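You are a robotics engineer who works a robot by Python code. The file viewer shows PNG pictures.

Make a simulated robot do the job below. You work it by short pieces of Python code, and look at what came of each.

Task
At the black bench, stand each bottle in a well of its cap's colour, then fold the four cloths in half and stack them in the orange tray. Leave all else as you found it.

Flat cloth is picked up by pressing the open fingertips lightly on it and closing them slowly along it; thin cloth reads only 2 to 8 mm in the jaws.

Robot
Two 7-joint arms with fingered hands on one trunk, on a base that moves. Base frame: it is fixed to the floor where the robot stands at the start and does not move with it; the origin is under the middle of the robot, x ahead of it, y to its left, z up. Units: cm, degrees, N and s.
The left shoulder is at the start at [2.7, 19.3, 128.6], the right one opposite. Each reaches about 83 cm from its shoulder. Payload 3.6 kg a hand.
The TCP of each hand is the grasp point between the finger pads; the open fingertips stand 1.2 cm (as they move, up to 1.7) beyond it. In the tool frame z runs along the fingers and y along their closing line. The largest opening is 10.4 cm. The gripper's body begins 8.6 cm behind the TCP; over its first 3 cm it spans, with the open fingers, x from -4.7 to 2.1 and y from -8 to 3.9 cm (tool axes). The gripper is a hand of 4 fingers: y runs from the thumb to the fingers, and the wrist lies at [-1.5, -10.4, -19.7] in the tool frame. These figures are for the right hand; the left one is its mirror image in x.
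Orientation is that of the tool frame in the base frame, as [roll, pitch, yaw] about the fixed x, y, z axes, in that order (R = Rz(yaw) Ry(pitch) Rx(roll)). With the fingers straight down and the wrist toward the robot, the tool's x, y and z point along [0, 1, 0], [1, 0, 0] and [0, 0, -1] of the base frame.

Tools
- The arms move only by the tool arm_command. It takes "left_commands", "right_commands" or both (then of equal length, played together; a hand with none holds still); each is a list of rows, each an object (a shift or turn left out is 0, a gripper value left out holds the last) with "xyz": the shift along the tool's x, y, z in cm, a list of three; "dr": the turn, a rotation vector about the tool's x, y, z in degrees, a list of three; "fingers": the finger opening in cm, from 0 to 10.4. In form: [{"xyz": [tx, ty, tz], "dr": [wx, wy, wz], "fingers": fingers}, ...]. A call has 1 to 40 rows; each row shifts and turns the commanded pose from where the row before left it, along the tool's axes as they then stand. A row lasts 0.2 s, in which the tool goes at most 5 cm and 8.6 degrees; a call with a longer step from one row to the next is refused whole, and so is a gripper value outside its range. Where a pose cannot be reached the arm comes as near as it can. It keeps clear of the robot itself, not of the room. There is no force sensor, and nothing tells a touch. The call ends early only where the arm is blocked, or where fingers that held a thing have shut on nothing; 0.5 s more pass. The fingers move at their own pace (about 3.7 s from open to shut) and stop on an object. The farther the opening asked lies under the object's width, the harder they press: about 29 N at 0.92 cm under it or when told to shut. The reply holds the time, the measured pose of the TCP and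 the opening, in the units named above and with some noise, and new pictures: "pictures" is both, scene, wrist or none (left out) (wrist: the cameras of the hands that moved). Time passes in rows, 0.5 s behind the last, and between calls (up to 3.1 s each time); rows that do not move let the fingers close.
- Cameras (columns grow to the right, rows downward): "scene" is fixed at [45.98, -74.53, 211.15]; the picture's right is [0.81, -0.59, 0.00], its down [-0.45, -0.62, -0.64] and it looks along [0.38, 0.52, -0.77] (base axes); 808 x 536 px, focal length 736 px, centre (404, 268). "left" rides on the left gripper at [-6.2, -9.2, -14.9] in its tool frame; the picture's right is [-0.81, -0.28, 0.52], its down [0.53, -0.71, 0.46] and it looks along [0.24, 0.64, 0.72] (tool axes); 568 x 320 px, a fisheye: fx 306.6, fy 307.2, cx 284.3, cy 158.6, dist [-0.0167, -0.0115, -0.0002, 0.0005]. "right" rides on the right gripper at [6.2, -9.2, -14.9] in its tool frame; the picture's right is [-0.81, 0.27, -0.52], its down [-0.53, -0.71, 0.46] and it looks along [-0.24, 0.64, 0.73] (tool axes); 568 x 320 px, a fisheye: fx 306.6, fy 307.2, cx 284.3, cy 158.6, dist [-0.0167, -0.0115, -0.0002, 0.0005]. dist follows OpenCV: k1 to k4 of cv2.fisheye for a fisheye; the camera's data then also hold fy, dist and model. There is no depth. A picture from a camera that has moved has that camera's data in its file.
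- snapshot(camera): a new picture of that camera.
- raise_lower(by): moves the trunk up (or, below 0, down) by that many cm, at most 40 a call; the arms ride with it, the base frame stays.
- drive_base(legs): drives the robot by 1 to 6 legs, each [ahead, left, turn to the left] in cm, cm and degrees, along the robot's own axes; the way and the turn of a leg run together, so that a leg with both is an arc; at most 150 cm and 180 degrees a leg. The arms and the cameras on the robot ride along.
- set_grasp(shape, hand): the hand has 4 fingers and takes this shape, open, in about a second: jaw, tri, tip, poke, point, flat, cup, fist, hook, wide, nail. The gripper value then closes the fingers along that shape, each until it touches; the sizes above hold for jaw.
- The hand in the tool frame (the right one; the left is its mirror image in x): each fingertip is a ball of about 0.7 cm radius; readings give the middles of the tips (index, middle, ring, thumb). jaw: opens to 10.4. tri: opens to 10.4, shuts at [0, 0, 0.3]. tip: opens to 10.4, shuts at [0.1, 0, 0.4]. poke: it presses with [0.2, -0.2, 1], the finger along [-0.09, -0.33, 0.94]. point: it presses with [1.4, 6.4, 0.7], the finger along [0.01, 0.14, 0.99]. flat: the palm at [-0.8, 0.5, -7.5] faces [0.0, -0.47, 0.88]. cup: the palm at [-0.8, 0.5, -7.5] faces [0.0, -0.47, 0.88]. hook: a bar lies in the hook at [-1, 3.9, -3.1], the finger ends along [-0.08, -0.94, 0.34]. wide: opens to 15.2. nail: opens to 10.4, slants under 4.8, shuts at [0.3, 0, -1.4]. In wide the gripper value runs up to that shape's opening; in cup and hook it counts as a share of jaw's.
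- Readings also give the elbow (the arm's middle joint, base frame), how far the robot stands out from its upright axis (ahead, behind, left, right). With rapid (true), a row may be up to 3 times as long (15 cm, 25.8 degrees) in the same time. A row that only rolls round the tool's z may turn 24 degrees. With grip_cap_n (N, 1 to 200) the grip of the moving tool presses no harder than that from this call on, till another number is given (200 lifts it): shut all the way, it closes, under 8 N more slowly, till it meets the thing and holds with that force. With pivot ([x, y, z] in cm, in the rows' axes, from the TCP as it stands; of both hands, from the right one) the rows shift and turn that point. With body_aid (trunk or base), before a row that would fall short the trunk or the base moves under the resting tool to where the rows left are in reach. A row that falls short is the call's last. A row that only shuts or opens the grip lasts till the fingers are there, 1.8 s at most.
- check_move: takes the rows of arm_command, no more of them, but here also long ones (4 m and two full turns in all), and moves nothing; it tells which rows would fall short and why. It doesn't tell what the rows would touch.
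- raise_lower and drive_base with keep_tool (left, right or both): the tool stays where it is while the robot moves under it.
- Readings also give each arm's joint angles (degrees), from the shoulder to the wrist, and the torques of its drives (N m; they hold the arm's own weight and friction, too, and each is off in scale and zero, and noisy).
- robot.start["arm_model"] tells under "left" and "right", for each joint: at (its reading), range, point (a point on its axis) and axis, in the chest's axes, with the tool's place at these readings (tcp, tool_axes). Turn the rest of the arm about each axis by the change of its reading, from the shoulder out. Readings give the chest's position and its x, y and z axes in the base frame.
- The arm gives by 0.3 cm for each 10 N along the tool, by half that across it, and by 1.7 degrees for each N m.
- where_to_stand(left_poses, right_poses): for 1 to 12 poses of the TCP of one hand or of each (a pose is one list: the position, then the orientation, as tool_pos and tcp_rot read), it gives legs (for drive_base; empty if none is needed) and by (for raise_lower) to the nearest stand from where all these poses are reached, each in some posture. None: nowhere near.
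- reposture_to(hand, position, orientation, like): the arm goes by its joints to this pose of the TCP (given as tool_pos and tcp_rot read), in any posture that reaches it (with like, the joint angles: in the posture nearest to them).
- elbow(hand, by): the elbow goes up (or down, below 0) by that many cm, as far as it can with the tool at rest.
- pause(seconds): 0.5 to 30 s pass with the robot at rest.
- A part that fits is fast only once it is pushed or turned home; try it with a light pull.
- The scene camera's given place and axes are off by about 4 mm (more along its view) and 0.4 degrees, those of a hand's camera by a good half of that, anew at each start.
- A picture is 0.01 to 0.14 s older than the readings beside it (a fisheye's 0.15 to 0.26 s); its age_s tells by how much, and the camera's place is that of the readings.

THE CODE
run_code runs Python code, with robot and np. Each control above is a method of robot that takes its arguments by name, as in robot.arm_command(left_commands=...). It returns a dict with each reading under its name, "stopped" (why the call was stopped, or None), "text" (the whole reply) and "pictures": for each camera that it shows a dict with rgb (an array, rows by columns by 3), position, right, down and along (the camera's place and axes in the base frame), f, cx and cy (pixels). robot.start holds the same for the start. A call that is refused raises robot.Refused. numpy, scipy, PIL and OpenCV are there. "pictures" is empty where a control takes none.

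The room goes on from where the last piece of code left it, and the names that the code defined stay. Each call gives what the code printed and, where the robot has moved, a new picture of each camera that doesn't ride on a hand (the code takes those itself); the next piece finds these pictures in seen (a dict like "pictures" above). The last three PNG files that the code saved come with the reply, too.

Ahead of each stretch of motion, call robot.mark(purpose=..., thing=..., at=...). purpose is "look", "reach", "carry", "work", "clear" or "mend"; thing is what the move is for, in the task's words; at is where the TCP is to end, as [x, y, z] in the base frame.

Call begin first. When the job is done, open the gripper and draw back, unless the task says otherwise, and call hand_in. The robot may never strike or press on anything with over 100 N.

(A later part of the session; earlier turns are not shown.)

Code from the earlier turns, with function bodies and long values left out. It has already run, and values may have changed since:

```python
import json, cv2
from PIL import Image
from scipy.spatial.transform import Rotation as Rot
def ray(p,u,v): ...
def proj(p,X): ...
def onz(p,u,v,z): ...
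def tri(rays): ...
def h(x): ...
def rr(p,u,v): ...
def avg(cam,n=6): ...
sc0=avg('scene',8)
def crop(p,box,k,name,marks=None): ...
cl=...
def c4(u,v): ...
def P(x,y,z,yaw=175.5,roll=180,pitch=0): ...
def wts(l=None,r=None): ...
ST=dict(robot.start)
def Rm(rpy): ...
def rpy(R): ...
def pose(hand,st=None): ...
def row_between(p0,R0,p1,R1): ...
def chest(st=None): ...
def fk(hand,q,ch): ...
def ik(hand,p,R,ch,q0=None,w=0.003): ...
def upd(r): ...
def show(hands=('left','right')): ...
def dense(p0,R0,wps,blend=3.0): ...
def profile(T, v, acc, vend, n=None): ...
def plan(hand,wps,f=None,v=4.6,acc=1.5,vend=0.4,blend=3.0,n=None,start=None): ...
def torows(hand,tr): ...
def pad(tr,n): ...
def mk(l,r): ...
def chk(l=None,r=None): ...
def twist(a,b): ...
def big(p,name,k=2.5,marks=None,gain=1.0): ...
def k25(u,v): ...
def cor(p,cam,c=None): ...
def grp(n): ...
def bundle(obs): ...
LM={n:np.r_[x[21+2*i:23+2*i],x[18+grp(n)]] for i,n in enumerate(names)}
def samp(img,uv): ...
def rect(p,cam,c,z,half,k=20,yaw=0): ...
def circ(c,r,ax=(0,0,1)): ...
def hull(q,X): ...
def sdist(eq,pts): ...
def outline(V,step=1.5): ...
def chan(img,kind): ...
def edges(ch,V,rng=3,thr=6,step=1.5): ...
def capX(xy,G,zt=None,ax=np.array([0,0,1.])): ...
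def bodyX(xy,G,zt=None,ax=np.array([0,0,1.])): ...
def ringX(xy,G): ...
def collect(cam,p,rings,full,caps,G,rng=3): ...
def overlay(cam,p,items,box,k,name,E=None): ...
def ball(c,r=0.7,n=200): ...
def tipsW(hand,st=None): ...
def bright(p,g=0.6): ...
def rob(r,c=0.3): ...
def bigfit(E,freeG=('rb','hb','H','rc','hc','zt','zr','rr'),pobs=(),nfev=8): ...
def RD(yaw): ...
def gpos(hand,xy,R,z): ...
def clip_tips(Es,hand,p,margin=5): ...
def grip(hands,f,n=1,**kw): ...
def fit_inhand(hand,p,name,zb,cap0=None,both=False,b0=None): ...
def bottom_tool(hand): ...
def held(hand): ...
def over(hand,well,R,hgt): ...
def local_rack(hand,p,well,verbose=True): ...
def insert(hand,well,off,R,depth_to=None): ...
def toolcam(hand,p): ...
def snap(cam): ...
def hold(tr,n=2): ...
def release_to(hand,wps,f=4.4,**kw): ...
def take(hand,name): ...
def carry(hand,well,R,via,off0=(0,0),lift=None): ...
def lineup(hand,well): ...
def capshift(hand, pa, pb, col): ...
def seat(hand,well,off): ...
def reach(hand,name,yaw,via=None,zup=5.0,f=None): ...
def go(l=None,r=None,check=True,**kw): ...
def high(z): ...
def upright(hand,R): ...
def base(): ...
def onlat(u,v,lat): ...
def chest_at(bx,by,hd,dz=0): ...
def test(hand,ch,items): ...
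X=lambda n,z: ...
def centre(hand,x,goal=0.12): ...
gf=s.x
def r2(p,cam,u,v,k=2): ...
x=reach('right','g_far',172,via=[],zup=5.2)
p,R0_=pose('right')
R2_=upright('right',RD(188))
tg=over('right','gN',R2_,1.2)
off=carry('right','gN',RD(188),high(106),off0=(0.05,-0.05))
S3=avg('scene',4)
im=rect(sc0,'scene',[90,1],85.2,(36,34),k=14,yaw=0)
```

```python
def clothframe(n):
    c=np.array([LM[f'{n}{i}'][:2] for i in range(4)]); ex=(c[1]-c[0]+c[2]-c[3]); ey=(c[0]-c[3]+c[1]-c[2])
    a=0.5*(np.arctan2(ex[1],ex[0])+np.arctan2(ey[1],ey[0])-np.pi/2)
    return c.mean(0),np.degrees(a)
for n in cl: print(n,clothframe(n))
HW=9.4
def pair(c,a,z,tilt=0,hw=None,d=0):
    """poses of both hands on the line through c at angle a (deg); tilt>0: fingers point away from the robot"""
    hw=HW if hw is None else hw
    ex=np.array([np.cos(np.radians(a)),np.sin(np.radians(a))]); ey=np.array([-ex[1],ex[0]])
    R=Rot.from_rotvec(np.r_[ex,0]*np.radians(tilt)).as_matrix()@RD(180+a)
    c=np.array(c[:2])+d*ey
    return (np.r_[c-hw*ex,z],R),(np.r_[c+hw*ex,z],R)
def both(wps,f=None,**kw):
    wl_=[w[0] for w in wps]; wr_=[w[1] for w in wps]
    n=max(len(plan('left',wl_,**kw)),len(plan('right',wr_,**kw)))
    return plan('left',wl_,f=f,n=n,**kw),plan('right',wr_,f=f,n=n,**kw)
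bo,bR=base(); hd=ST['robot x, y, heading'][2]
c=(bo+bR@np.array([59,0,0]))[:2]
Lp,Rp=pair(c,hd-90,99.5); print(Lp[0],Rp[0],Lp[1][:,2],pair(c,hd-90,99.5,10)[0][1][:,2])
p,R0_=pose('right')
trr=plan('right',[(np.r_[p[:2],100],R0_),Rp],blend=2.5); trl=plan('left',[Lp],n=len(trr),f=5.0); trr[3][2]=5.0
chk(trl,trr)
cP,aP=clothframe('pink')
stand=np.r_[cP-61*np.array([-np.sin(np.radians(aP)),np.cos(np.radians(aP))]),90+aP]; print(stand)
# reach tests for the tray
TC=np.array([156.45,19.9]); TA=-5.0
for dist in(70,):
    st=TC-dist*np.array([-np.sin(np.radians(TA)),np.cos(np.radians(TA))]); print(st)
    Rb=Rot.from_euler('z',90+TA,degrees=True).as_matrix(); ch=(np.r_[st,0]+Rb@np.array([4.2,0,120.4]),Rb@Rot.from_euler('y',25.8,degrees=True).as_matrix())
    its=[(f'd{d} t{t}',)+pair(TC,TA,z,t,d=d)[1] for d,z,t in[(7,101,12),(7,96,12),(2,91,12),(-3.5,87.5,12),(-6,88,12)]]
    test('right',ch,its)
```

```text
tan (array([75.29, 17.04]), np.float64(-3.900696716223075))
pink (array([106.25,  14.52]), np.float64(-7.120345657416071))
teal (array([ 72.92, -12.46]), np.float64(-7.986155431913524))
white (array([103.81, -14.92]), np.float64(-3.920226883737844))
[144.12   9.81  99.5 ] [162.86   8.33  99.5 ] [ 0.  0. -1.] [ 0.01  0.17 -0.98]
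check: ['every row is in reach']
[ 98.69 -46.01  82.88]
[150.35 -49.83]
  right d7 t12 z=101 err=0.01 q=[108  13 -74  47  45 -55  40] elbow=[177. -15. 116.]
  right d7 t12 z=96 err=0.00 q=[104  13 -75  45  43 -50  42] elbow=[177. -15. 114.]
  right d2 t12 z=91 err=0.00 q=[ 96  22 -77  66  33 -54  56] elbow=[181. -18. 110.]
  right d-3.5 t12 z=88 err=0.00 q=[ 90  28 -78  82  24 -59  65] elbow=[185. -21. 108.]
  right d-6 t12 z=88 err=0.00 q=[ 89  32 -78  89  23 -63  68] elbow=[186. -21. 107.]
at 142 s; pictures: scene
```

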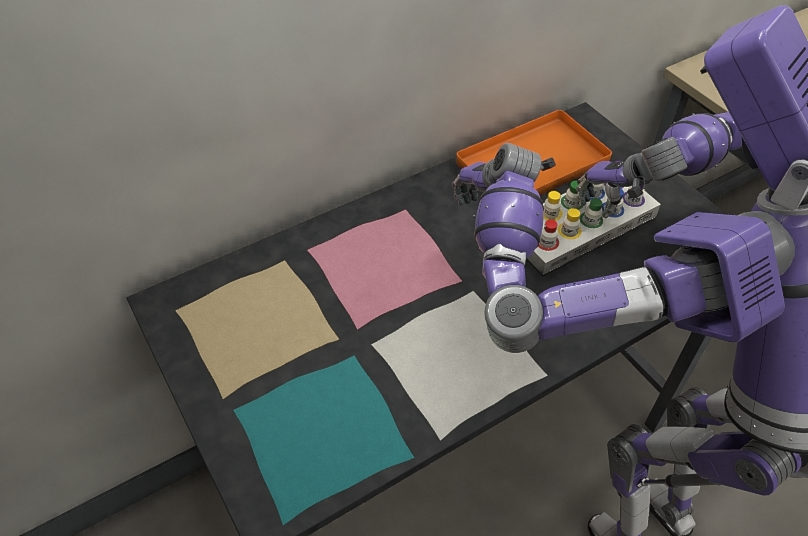

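```python
robot.mark(purpose='reach',thing='pink cloth',at=[106.2,14.5,86.2])
go(trl,trr)
o=upd(robot.drive_base(legs=[twist(ST['robot x, y, heading'],[99.5,-46.3,84])])); show()
L3=avg('left',4);R10=avg('right',4)
def corners(n,z=85.15): return [np.r_[LM[f'{n}{i}'][:2],z] for i in range(4)]
big(L3,'a.png',2,marks=[proj(cor(L3,'left'),x) for n in cl for x in corners(n)]);big(R10,'b.png',2,marks=[proj(cor(R10,'right'),x) for n in cl for x in corners(n)])
```

```text
check: ['every row is in reach']
left rows 9 err [ 0.05 -0.05  0.05] 0.28 w 4.91
right rows 9 err [ 0.1  -0.11  0.07] 0.22 w 4.86
left [96.3, 13.81, 99.56] [-180.0, 0.2, 173.3] w 4.91 q [90.1, 30.0, -55.4, 99.5, 39.1, -91.4, 52.1] el [70.2, -10.0, 108.9]
right [115.06, 11.52, 99.58] [179.9, -0.1, 172.9] w 4.86 q [102.1, 34.1, -72.3, 99.2, 47.8, -83.4, 61.1] el [137.0, -17.5, 114.0]
t 148.5 base [98.9, -46.27, 82.9] chest [99.29, -41.74, 120.48] [0.1095, 0.8944, -0.4337] [-42.8, 10.8] [66.0, 26.0, 40.0, 42.0]
at 149 s; pictures: scene, a.png, b.png
```

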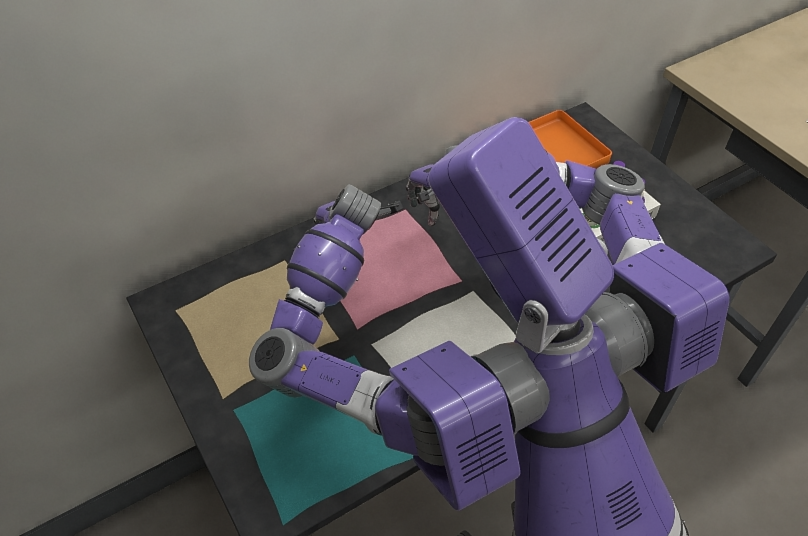

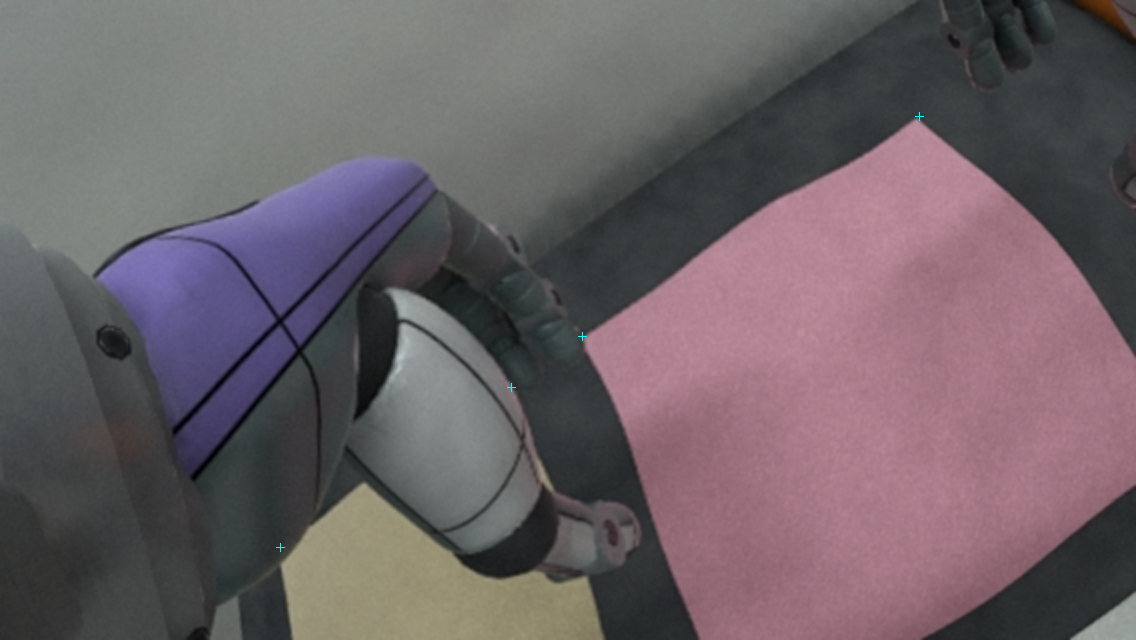

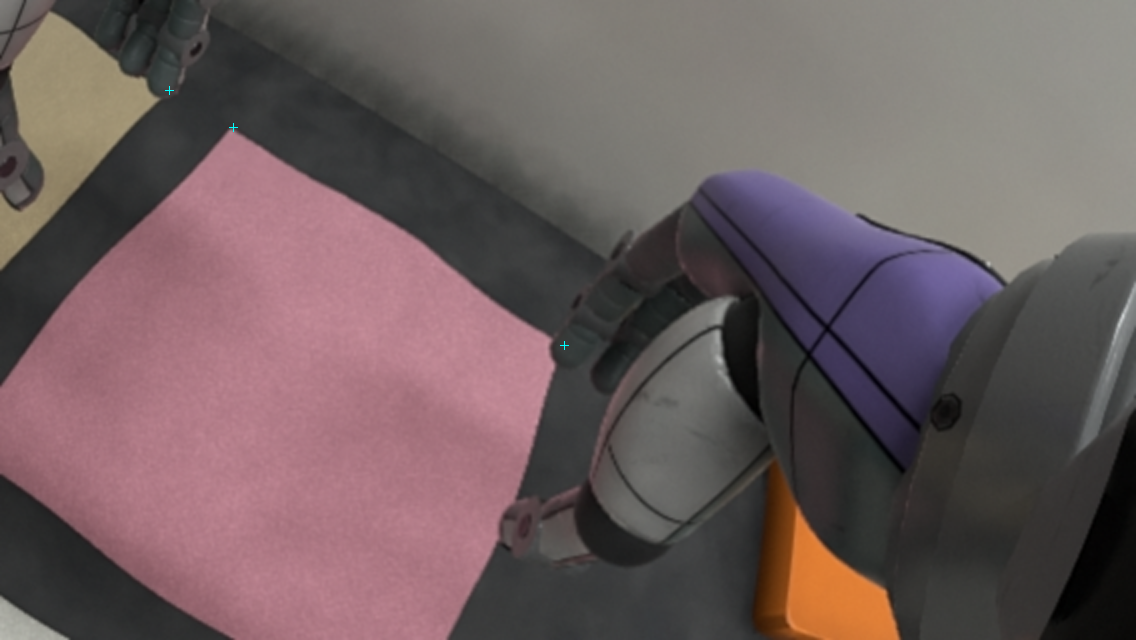

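```python
def tq(): 
    for hd in('left','right'): print(' ',hd,'z',ST[hd+'_tool_pos'][2],'tq',ST[hd+'_joint torques'],'tips',ST[hd+'_fingertips'])
cP,aP=clothframe('pink')
l,r=both([pair(cP,aP,89,-0.8),pair(cP,aP,86.6,-0.8)],blend=2,vend=0.3)
go(l,r); tq()
Lp,Rp=pair(cP,aP,86.1,-0.8)
go([[*Lp,None]],[[*Rp,None]],check=False); tq()
L4=avg('left',3);R11=avg('right',3); big(L4,'a.png',2);big(R11,'b.png',2)
```

```text
check: ['every row is in reach']
left rows 7 err [0.12 0.04 0.03] 0.29 w 4.91
right rows 7 err [ 0.13  0.03 -0.01] 0.23 w 4.86
  left z 86.63 tq [16.03, 0.99, 6.02, 3.87, -0.49, 0.41, 0.14] tips [[-0.62, 3.17, 0.42], [1.07, 3.15, 0.38], [2.82, 3.16, 0.03], [-0.02, -3.28, 0.32]]
  right z 86.59 tq [15.19, 1.06, 6.43, 2.99, -0.6, 0.31, 0.24] tips [[0.57, 3.22, 0.4], [-1.05, 3.21, 0.42], [-2.74, 3.19, -0.02], [-0.03, -3.31, 0.27]]
left rows 1 err [0.04 0.01 0.18] 0.3 w 5.02
right rows 1 err [0.03 0.05 0.16] 0.02 w 4.96
  left z 86.28 tq [14.31, 1.4, 4.91, 2.8, -0.2, -0.05, 0.1] tips [[-0.62, 3.17, 0.42], [1.07, 3.15, 0.38], [2.82, 3.16, 0.03], [-0.02, -3.28, 0.32]]
  right z 86.26 tq [13.37, 0.8, 5.62, 2.82, 0.05, 0.32, 0.12] tips [[0.57, 3.22, 0.4], [-1.05, 3.21, 0.42], [-2.74, 3.19, -0.02], [-0.03, -3.31, 0.27]]
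at 151 s; pictures: scene, a.png, b.png
```

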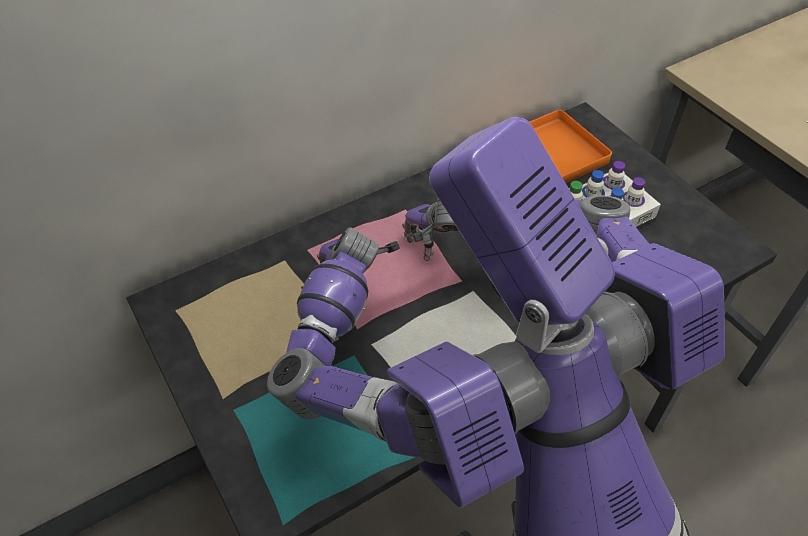

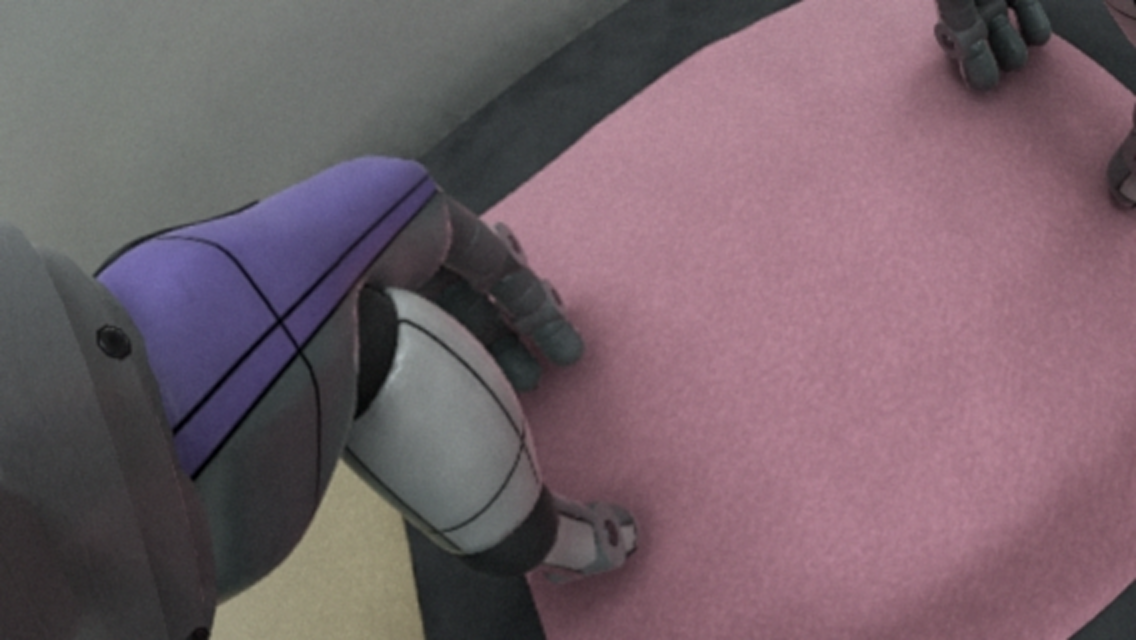

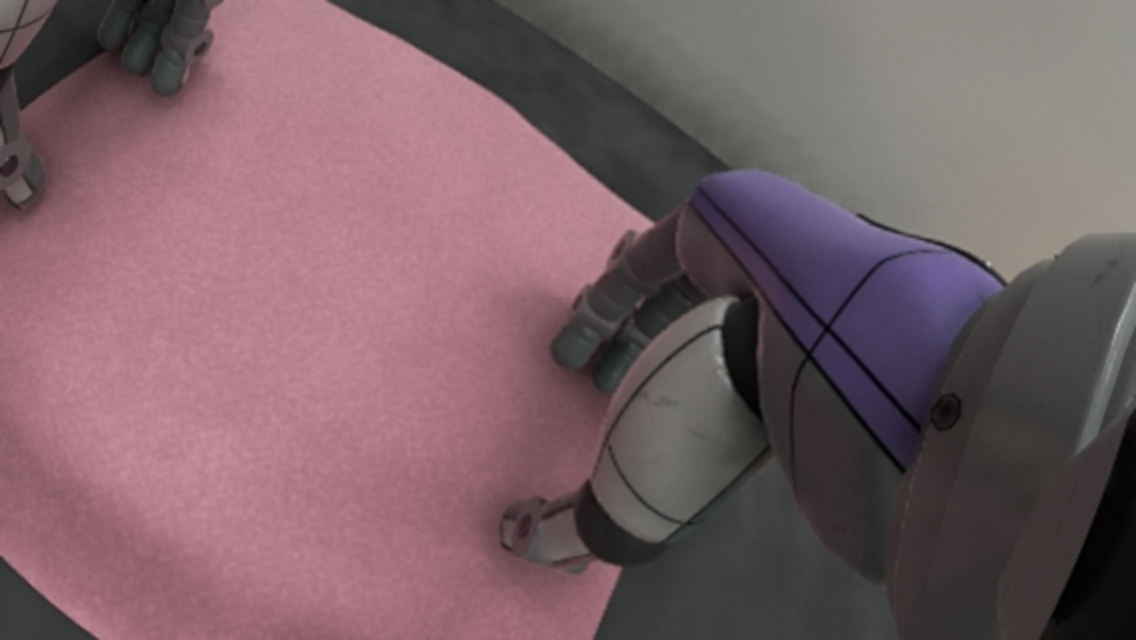

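```python
robot.mark(purpose='work',thing='pink cloth',at=[106.2,14.5,86.2])
def fing(vals,dz=0,**kw):
    rows=[dict(fingers=float(v),xyz=[0,0,dz if i==0 else 0]) for i,v in enumerate(vals)]
    o=upd(robot.arm_command(left_commands=rows,right_commands=rows,**kw)); print('w',ST['left_gripper_width'],ST['right_gripper_width'],ST['time_s']); tq(); return o
fing([4.5,4.0,3.5,3.0,2.5],dz=0.05)
L5=avg('left',3);R12=avg('right',3); big(L5,'a.png',2);big(R12,'b.png',2)
```

```text
w 2.86 2.63 154.6
  left z 86.22 tq [13.38, 0.8, 4.49, 2.98, 0.26, -0.21, -0.01] tips [[-0.65, 2.28, 0.42], [1.09, 1.93, 0.27], [2.7, 1.8, 0.02], [-0.08, -1.44, 0.13]]
  right z 86.26 tq [12.9, 1.49, 4.88, 2.92, 0.16, -0.19, 0.13] tips [[0.65, 1.96, 0.3], [-1.09, 1.99, 0.39], [-2.82, 2.04, -0.06], [0.0, -2.2, 0.31]]
at 155 s; pictures: scene, a.png, b.png
```

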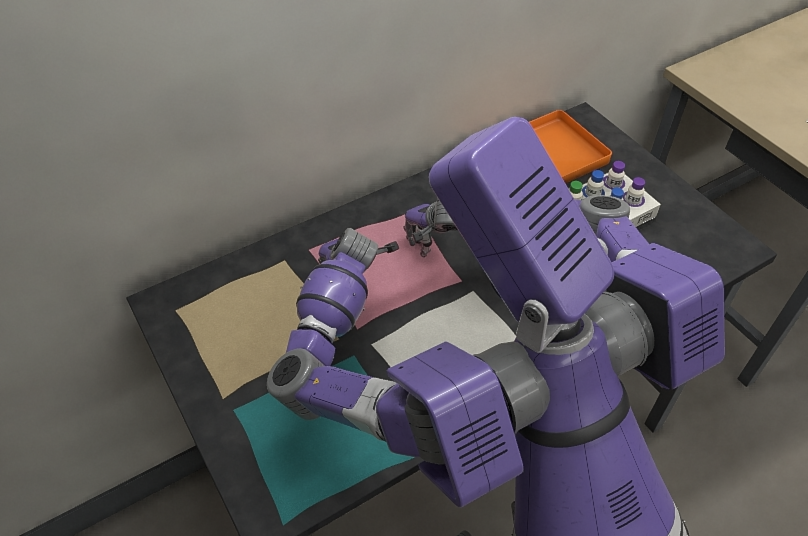

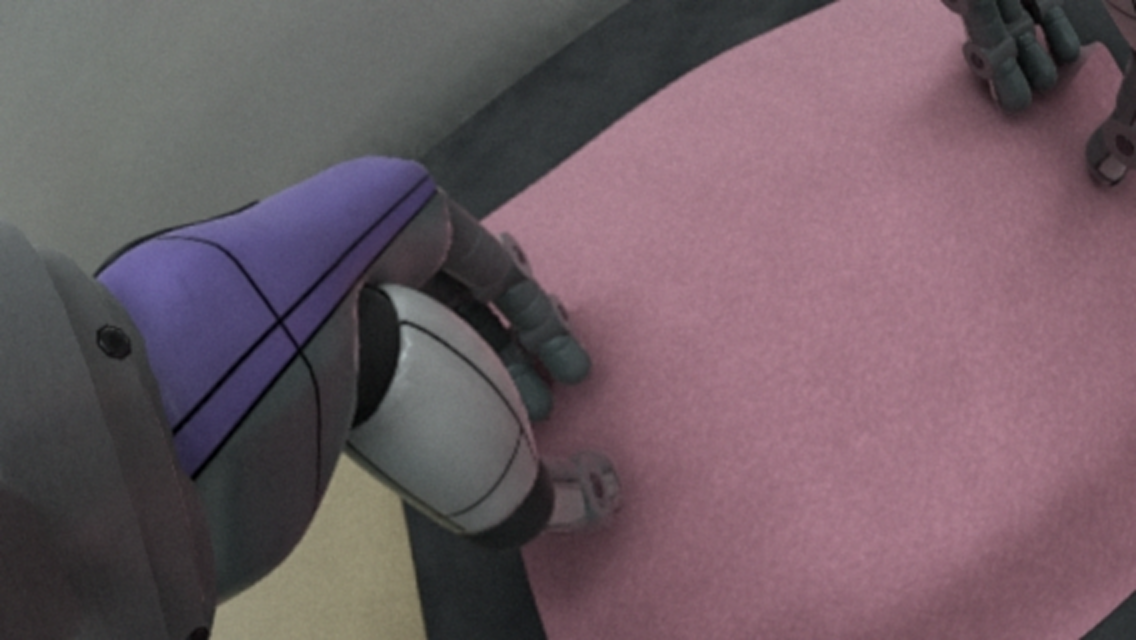

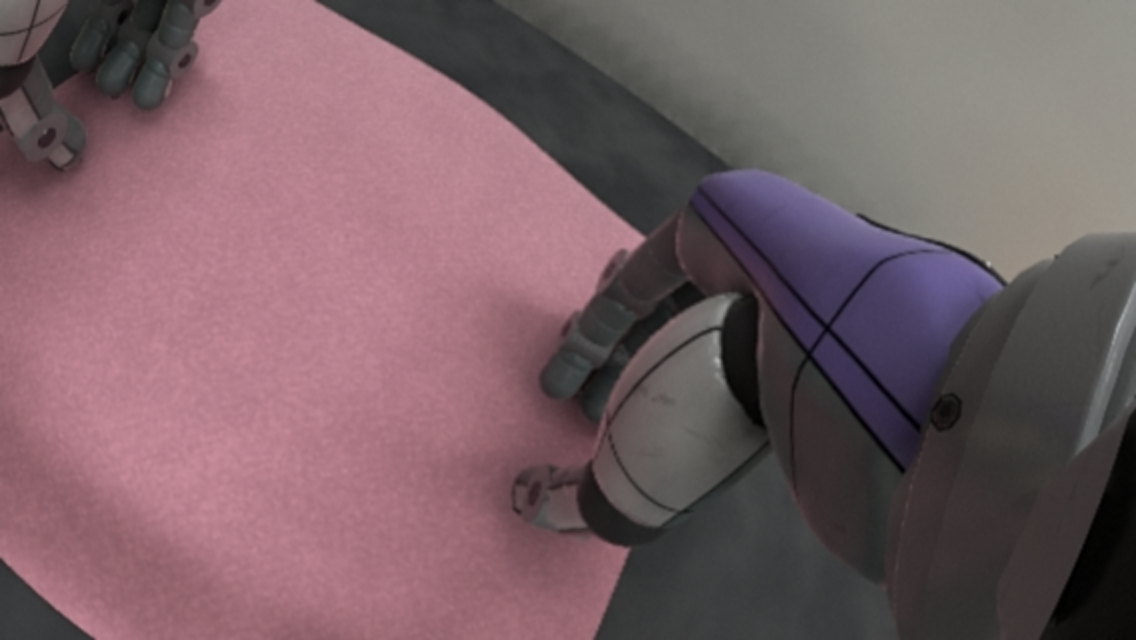

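```python
def rectpair(pl,pr,c,a,z=85.15,half=(17,17),k=16):
    return np.hstack([rect(pl,'left',c,z,half,k,a),rect(pr,'right',c,z,half,k,a)])
def grid(im,k,half,step=2,n=2):
    im=im.copy(); H,Wd=im.shape[:2]; w=Wd//n
    for j in range(n):
        for gx in np.arange(-int(half[0]//step)*step,half[0],step):
            for gy in np.arange(-int(half[1]//step)*step,half[1],step):
                cv2.circle(im,(int(j*w+(gx+half[0])*k),int((half[1]-gy)*k)),2 if gx==0 or gy==0 else 1,(0,255,255),-1)
    return im
A_=np.vstack([grid(rectpair(L4,R11,cP,aP,k=18),18,(17,17)),grid(rectpair(L5,R12,cP,aP,k=18),18,(17,17))]); Image.fromarray(A_).save('a.png')
S4=avg('scene',4); crop(S4,(290,180,480,340),6,'b.png',marks=[proj(cor(S4,'scene'),x) for x in corners('pink')])
```

```text
at 155 s; pictures: a.png, b.png
```

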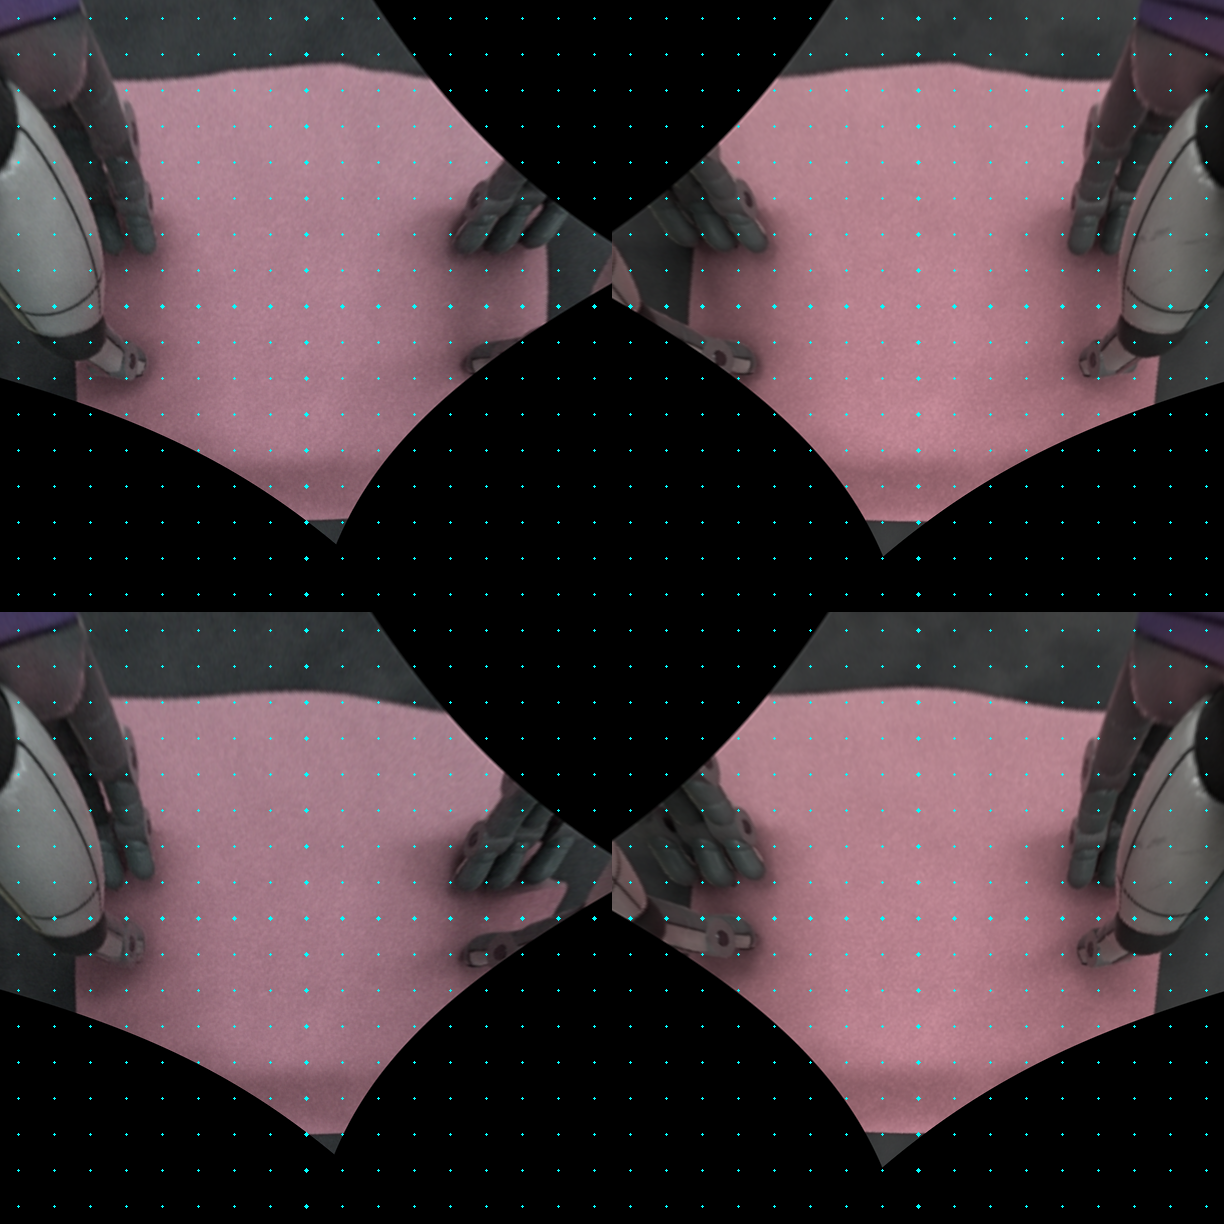

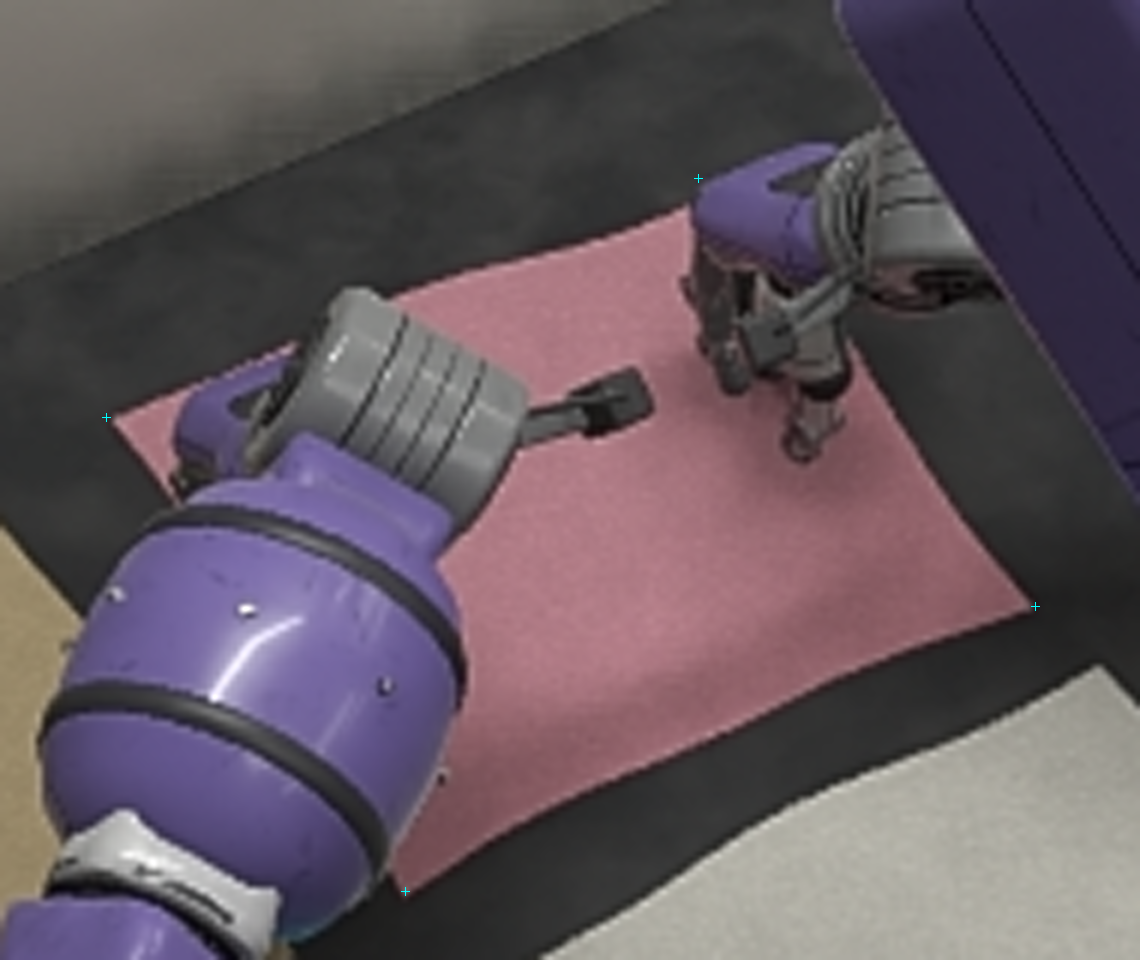

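```python
show()
for hd in('left','right'): print([np.round(t,2) for t in tipsW(hd)])
# rotation about tool x: negative y side (thumb) must go down (+z tool)
rv=-2.5
print(Rot.from_rotvec([np.radians(rv),0,0]).apply([0,-2,0]))
rows=[dict(xyz=[0,0,0.12],dr=[rv,0,0]),dict(),dict(fingers=2.1),dict(fingers=1.7),dict(fingers=1.3)]
o=upd(robot.arm_command(left_commands=rows,right_commands=rows)); show(); tq()
for hd in('left','right'): print([np.round(t,2) for t in tipsW(hd)])
L6=avg('left',3);R13=avg('right',3); big(L6,'a.png',2);big(R13,'b.png',2)
Image.fromarray(grid(rectpair(L6,R13,cP,aP,k=18),18,(17,17))).save('c.png')
```

```text
left [96.87, 15.79, 86.22] [-179.4, 0.2, 173.3] w 2.86 q [79.7, 27.3, -61.0, 87.3, 29.8, -74.1, 52.0] el [71.5, -12.1, 103.8]
right [115.54, 13.45, 86.26] [-179.2, -0.1, 173.0] w 2.63 q [90.4, 30.7, -77.3, 87.3, 37.3, -68.4, 61.1] el [135.2, -18.2, 108.1]
t 154.6 base [98.93, -46.27, 82.9] chest [99.37, -41.7, 120.47] [0.1093, 0.8943, -0.434] [-42.8, 10.8] [67.0, 26.0, 39.0, 40.0]
[array([97.78, 17.97, 85.78]), array([96.01, 17.83, 85.93]), array([94.4 , 17.89, 86.17]), array([96.78, 14.35, 86.11])]
[array([115.13,  15.47,  85.93]), array([116.86,  15.29,  85.84]), array([118.59,  15.13,  86.29]), array([115.27,  11.26,  85.98])]
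[ 0.   -2.    0.09]
left [96.92, 15.72, 86.09] [178.4, 0.3, 173.2] w 1.24 q [78.5, 28.0, -61.2, 89.2, 27.1, -72.9, 53.6] el [71.1, -12.5, 103.4]
right [115.45, 13.39, 86.13] [178.2, -0.5, 172.9] w 1.04 q [89.2, 31.6, -77.4, 89.5, 33.7, -67.4, 63.7] el [135.6, -18.7, 107.6]
t 156.8 base [98.93, -46.26, 82.9] chest [99.38, -41.71, 120.48] [0.1093, 0.8943, -0.4338] [-42.8, 10.8] [67.0, 26.0, 39.0, 40.0]
  left z 86.09 tq [13.32, 1.04, 4.23, 3.03, 0.17, -0.25, 0.06] tips [[-0.56, 0.89, 0.29], [1.18, 1.35, 0.29], [2.67, 1.04, -0.04], [-0.11, -0.29, 0.03]]
  right z 86.13 tq [12.68, 1.53, 4.92, 2.62, -0.19, 0.04, 0.14] tips [[0.59, 0.88, 0.23], [-1.16, 0.82, 0.38], [-2.75, 0.55, -0.04], [0.09, -0.6, 0.08]]
[array([97.58, 16.54, 85.83]), array([95.91, 17.21, 85.83]), array([94.39, 17.07, 86.15]), array([97.  , 15.42, 86.05])]
[array([114.97,  14.34,  85.93]), array([116.7 ,  14.07,  85.77]), array([118.25,  13.59,  86.16]), array([115.29,  12.81,  86.03])]
at 157 s; pictures: scene, a.png, b.png, c.png
```

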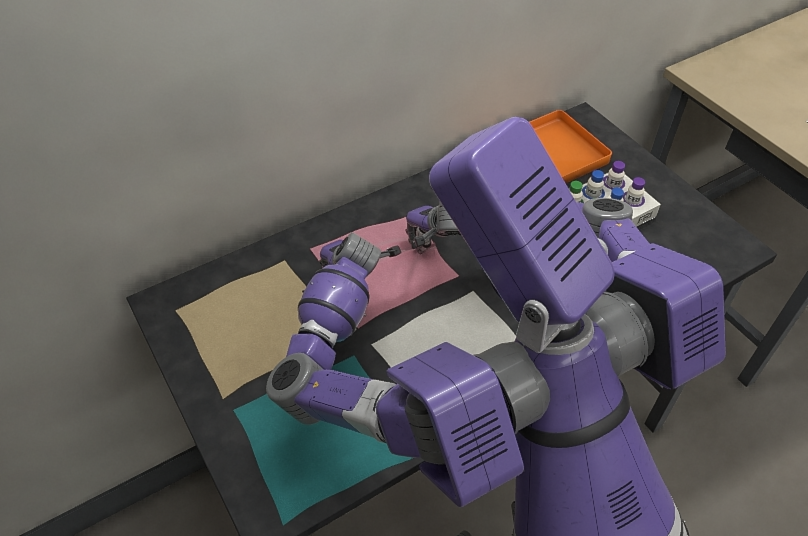

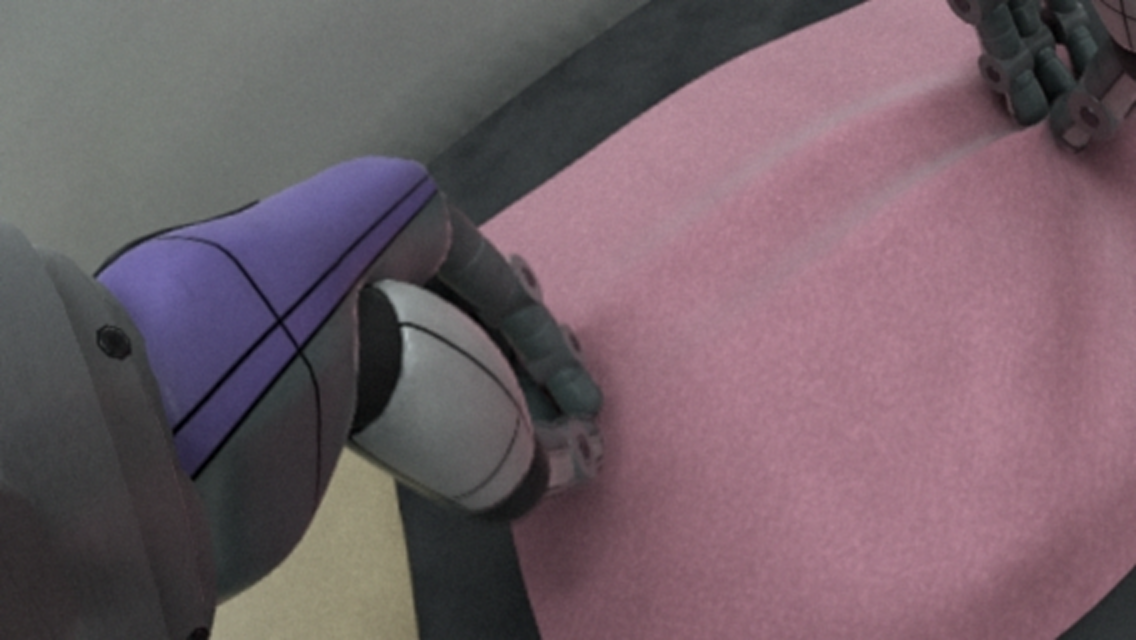

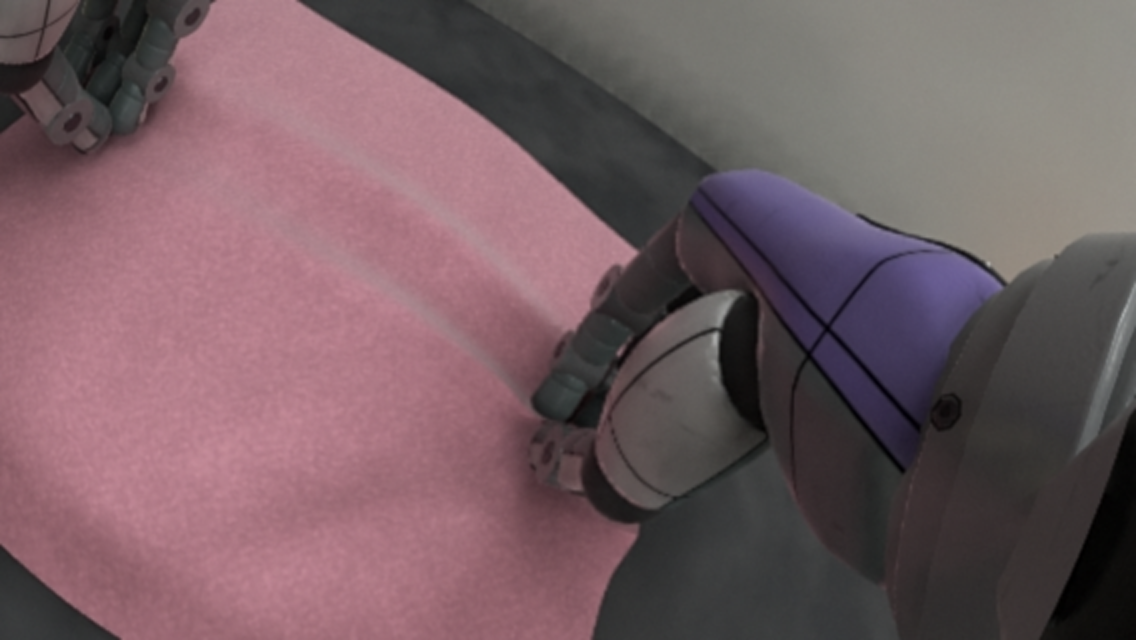

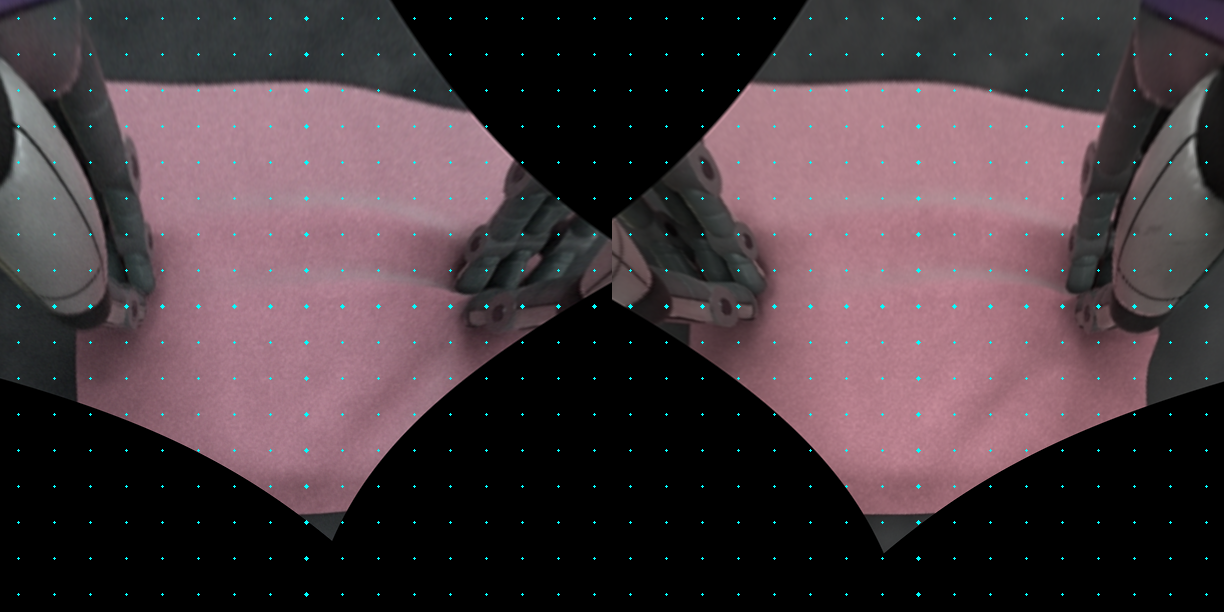

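```python
fing([0.0,0.0,0.0])
rows=[dict(xyz=[0,0,-0.8]) for _ in range(4)]
o=upd(robot.arm_command(left_commands=rows+[dict()],right_commands=rows+[dict()])); print(ST['left_gripper_width'],ST['right_gripper_width']); tq()
L7=avg('left',3);R14=avg('right',3); big(L7,'a.png',2);big(R14,'b.png',2)
```

```text
w 0.0 0.1 159.1
  left z 86.17 tq [13.14, 4.0, 4.82, 1.93, -0.62, -0.52, -0.01] tips [[-0.22, 0.34, 0.33], [1.1, 0.72, 0.2], [2.81, 0.02, 0.12], [0.59, -0.21, 0.2]]
  right z 86.2 tq [12.04, 0.44, 4.38, 2.58, 0.07, -0.08, 0.11] tips [[0.63, 0.73, 0.44], [-1.08, 0.4, 0.32], [-2.71, 0.08, 0.03], [0.11, -0.52, 0.12]]
0.0 0.06
  left z 89.08 tq [16.26, 0.5, 6.08, 3.62, -0.43, 0.45, 0.09] tips [[-0.71, 0.49, 0.41], [1.11, 0.9, 0.23], [2.82, 0.3, 0.13], [0.18, -0.15, 0.16]]
  right z 89.1 tq [16.31, 1.64, 6.59, 2.85, -0.63, 0.24, 0.22] tips [[0.63, 0.73, 0.44], [-1.08, 0.4, 0.32], [-2.71, 0.08, 0.03], [0.11, -0.52, 0.12]]
at 160 s; pictures: scene, a.png, b.png
```

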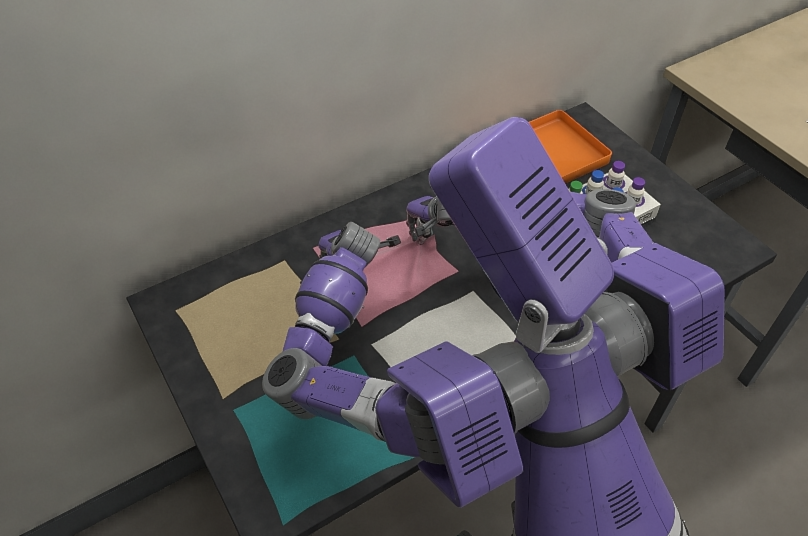

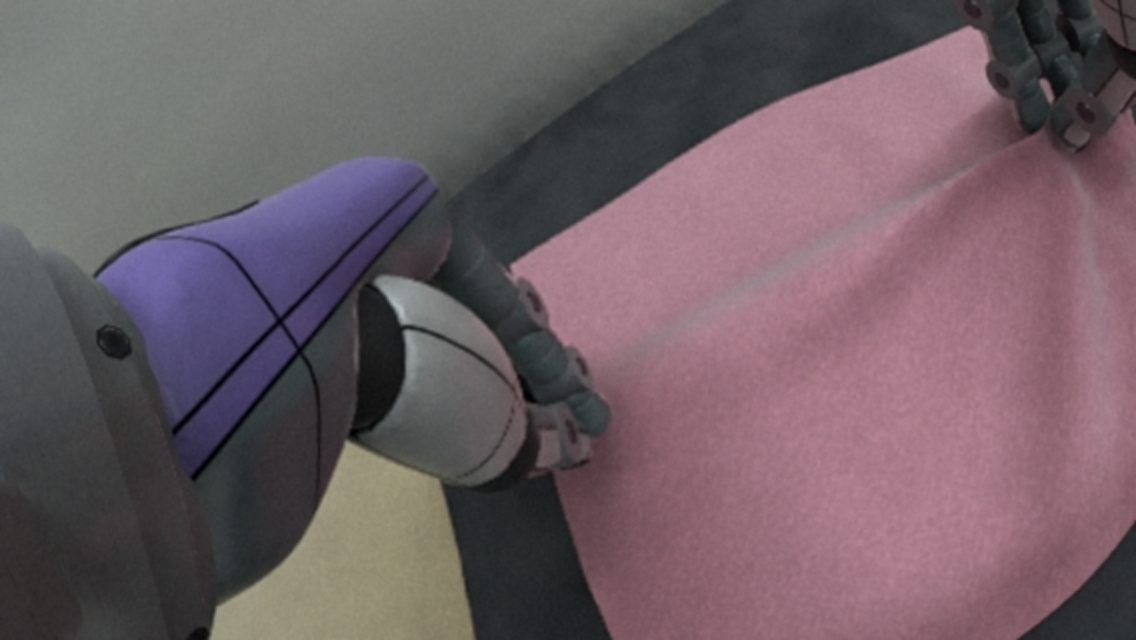

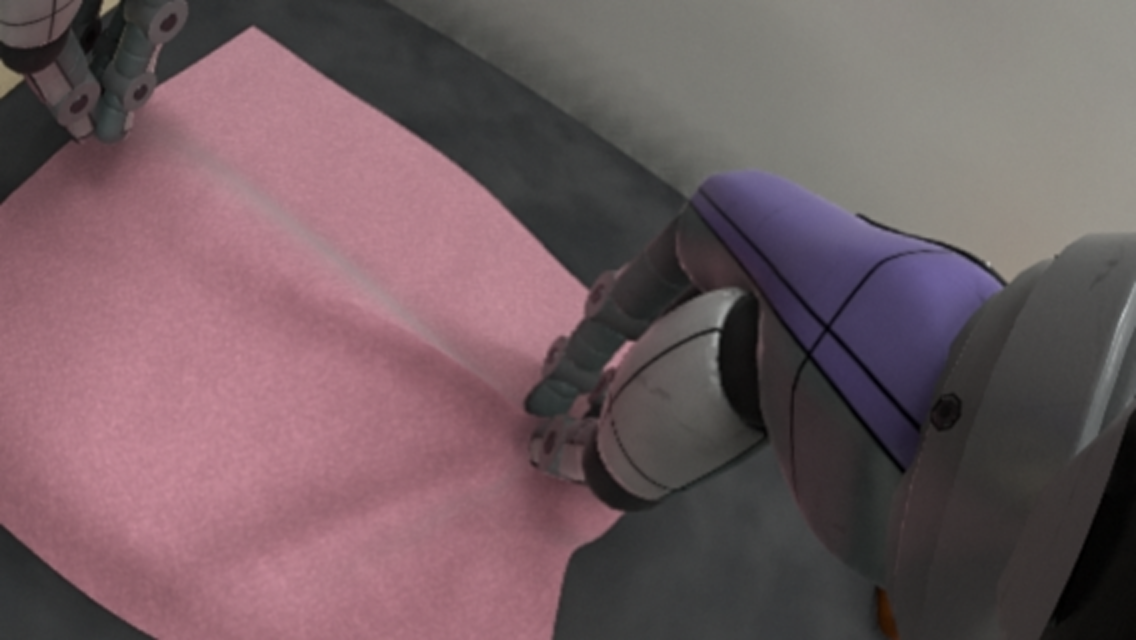

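```python
L7=avg('left',8);R14=avg('right',8)
crop(bright(L7,0.7),(450,0,568,110),9,'a.png'); crop(bright(R14,0.7),(230,150,350,300),7,'b.png')
S5=avg('scene',4); crop(S5,(290,180,480,340),6,'c.png',marks=[proj(cor(S5,'scene'),x) for x in corners('pink')])
```

```text
at 160 s; pictures: a.png, b.png, c.png
```

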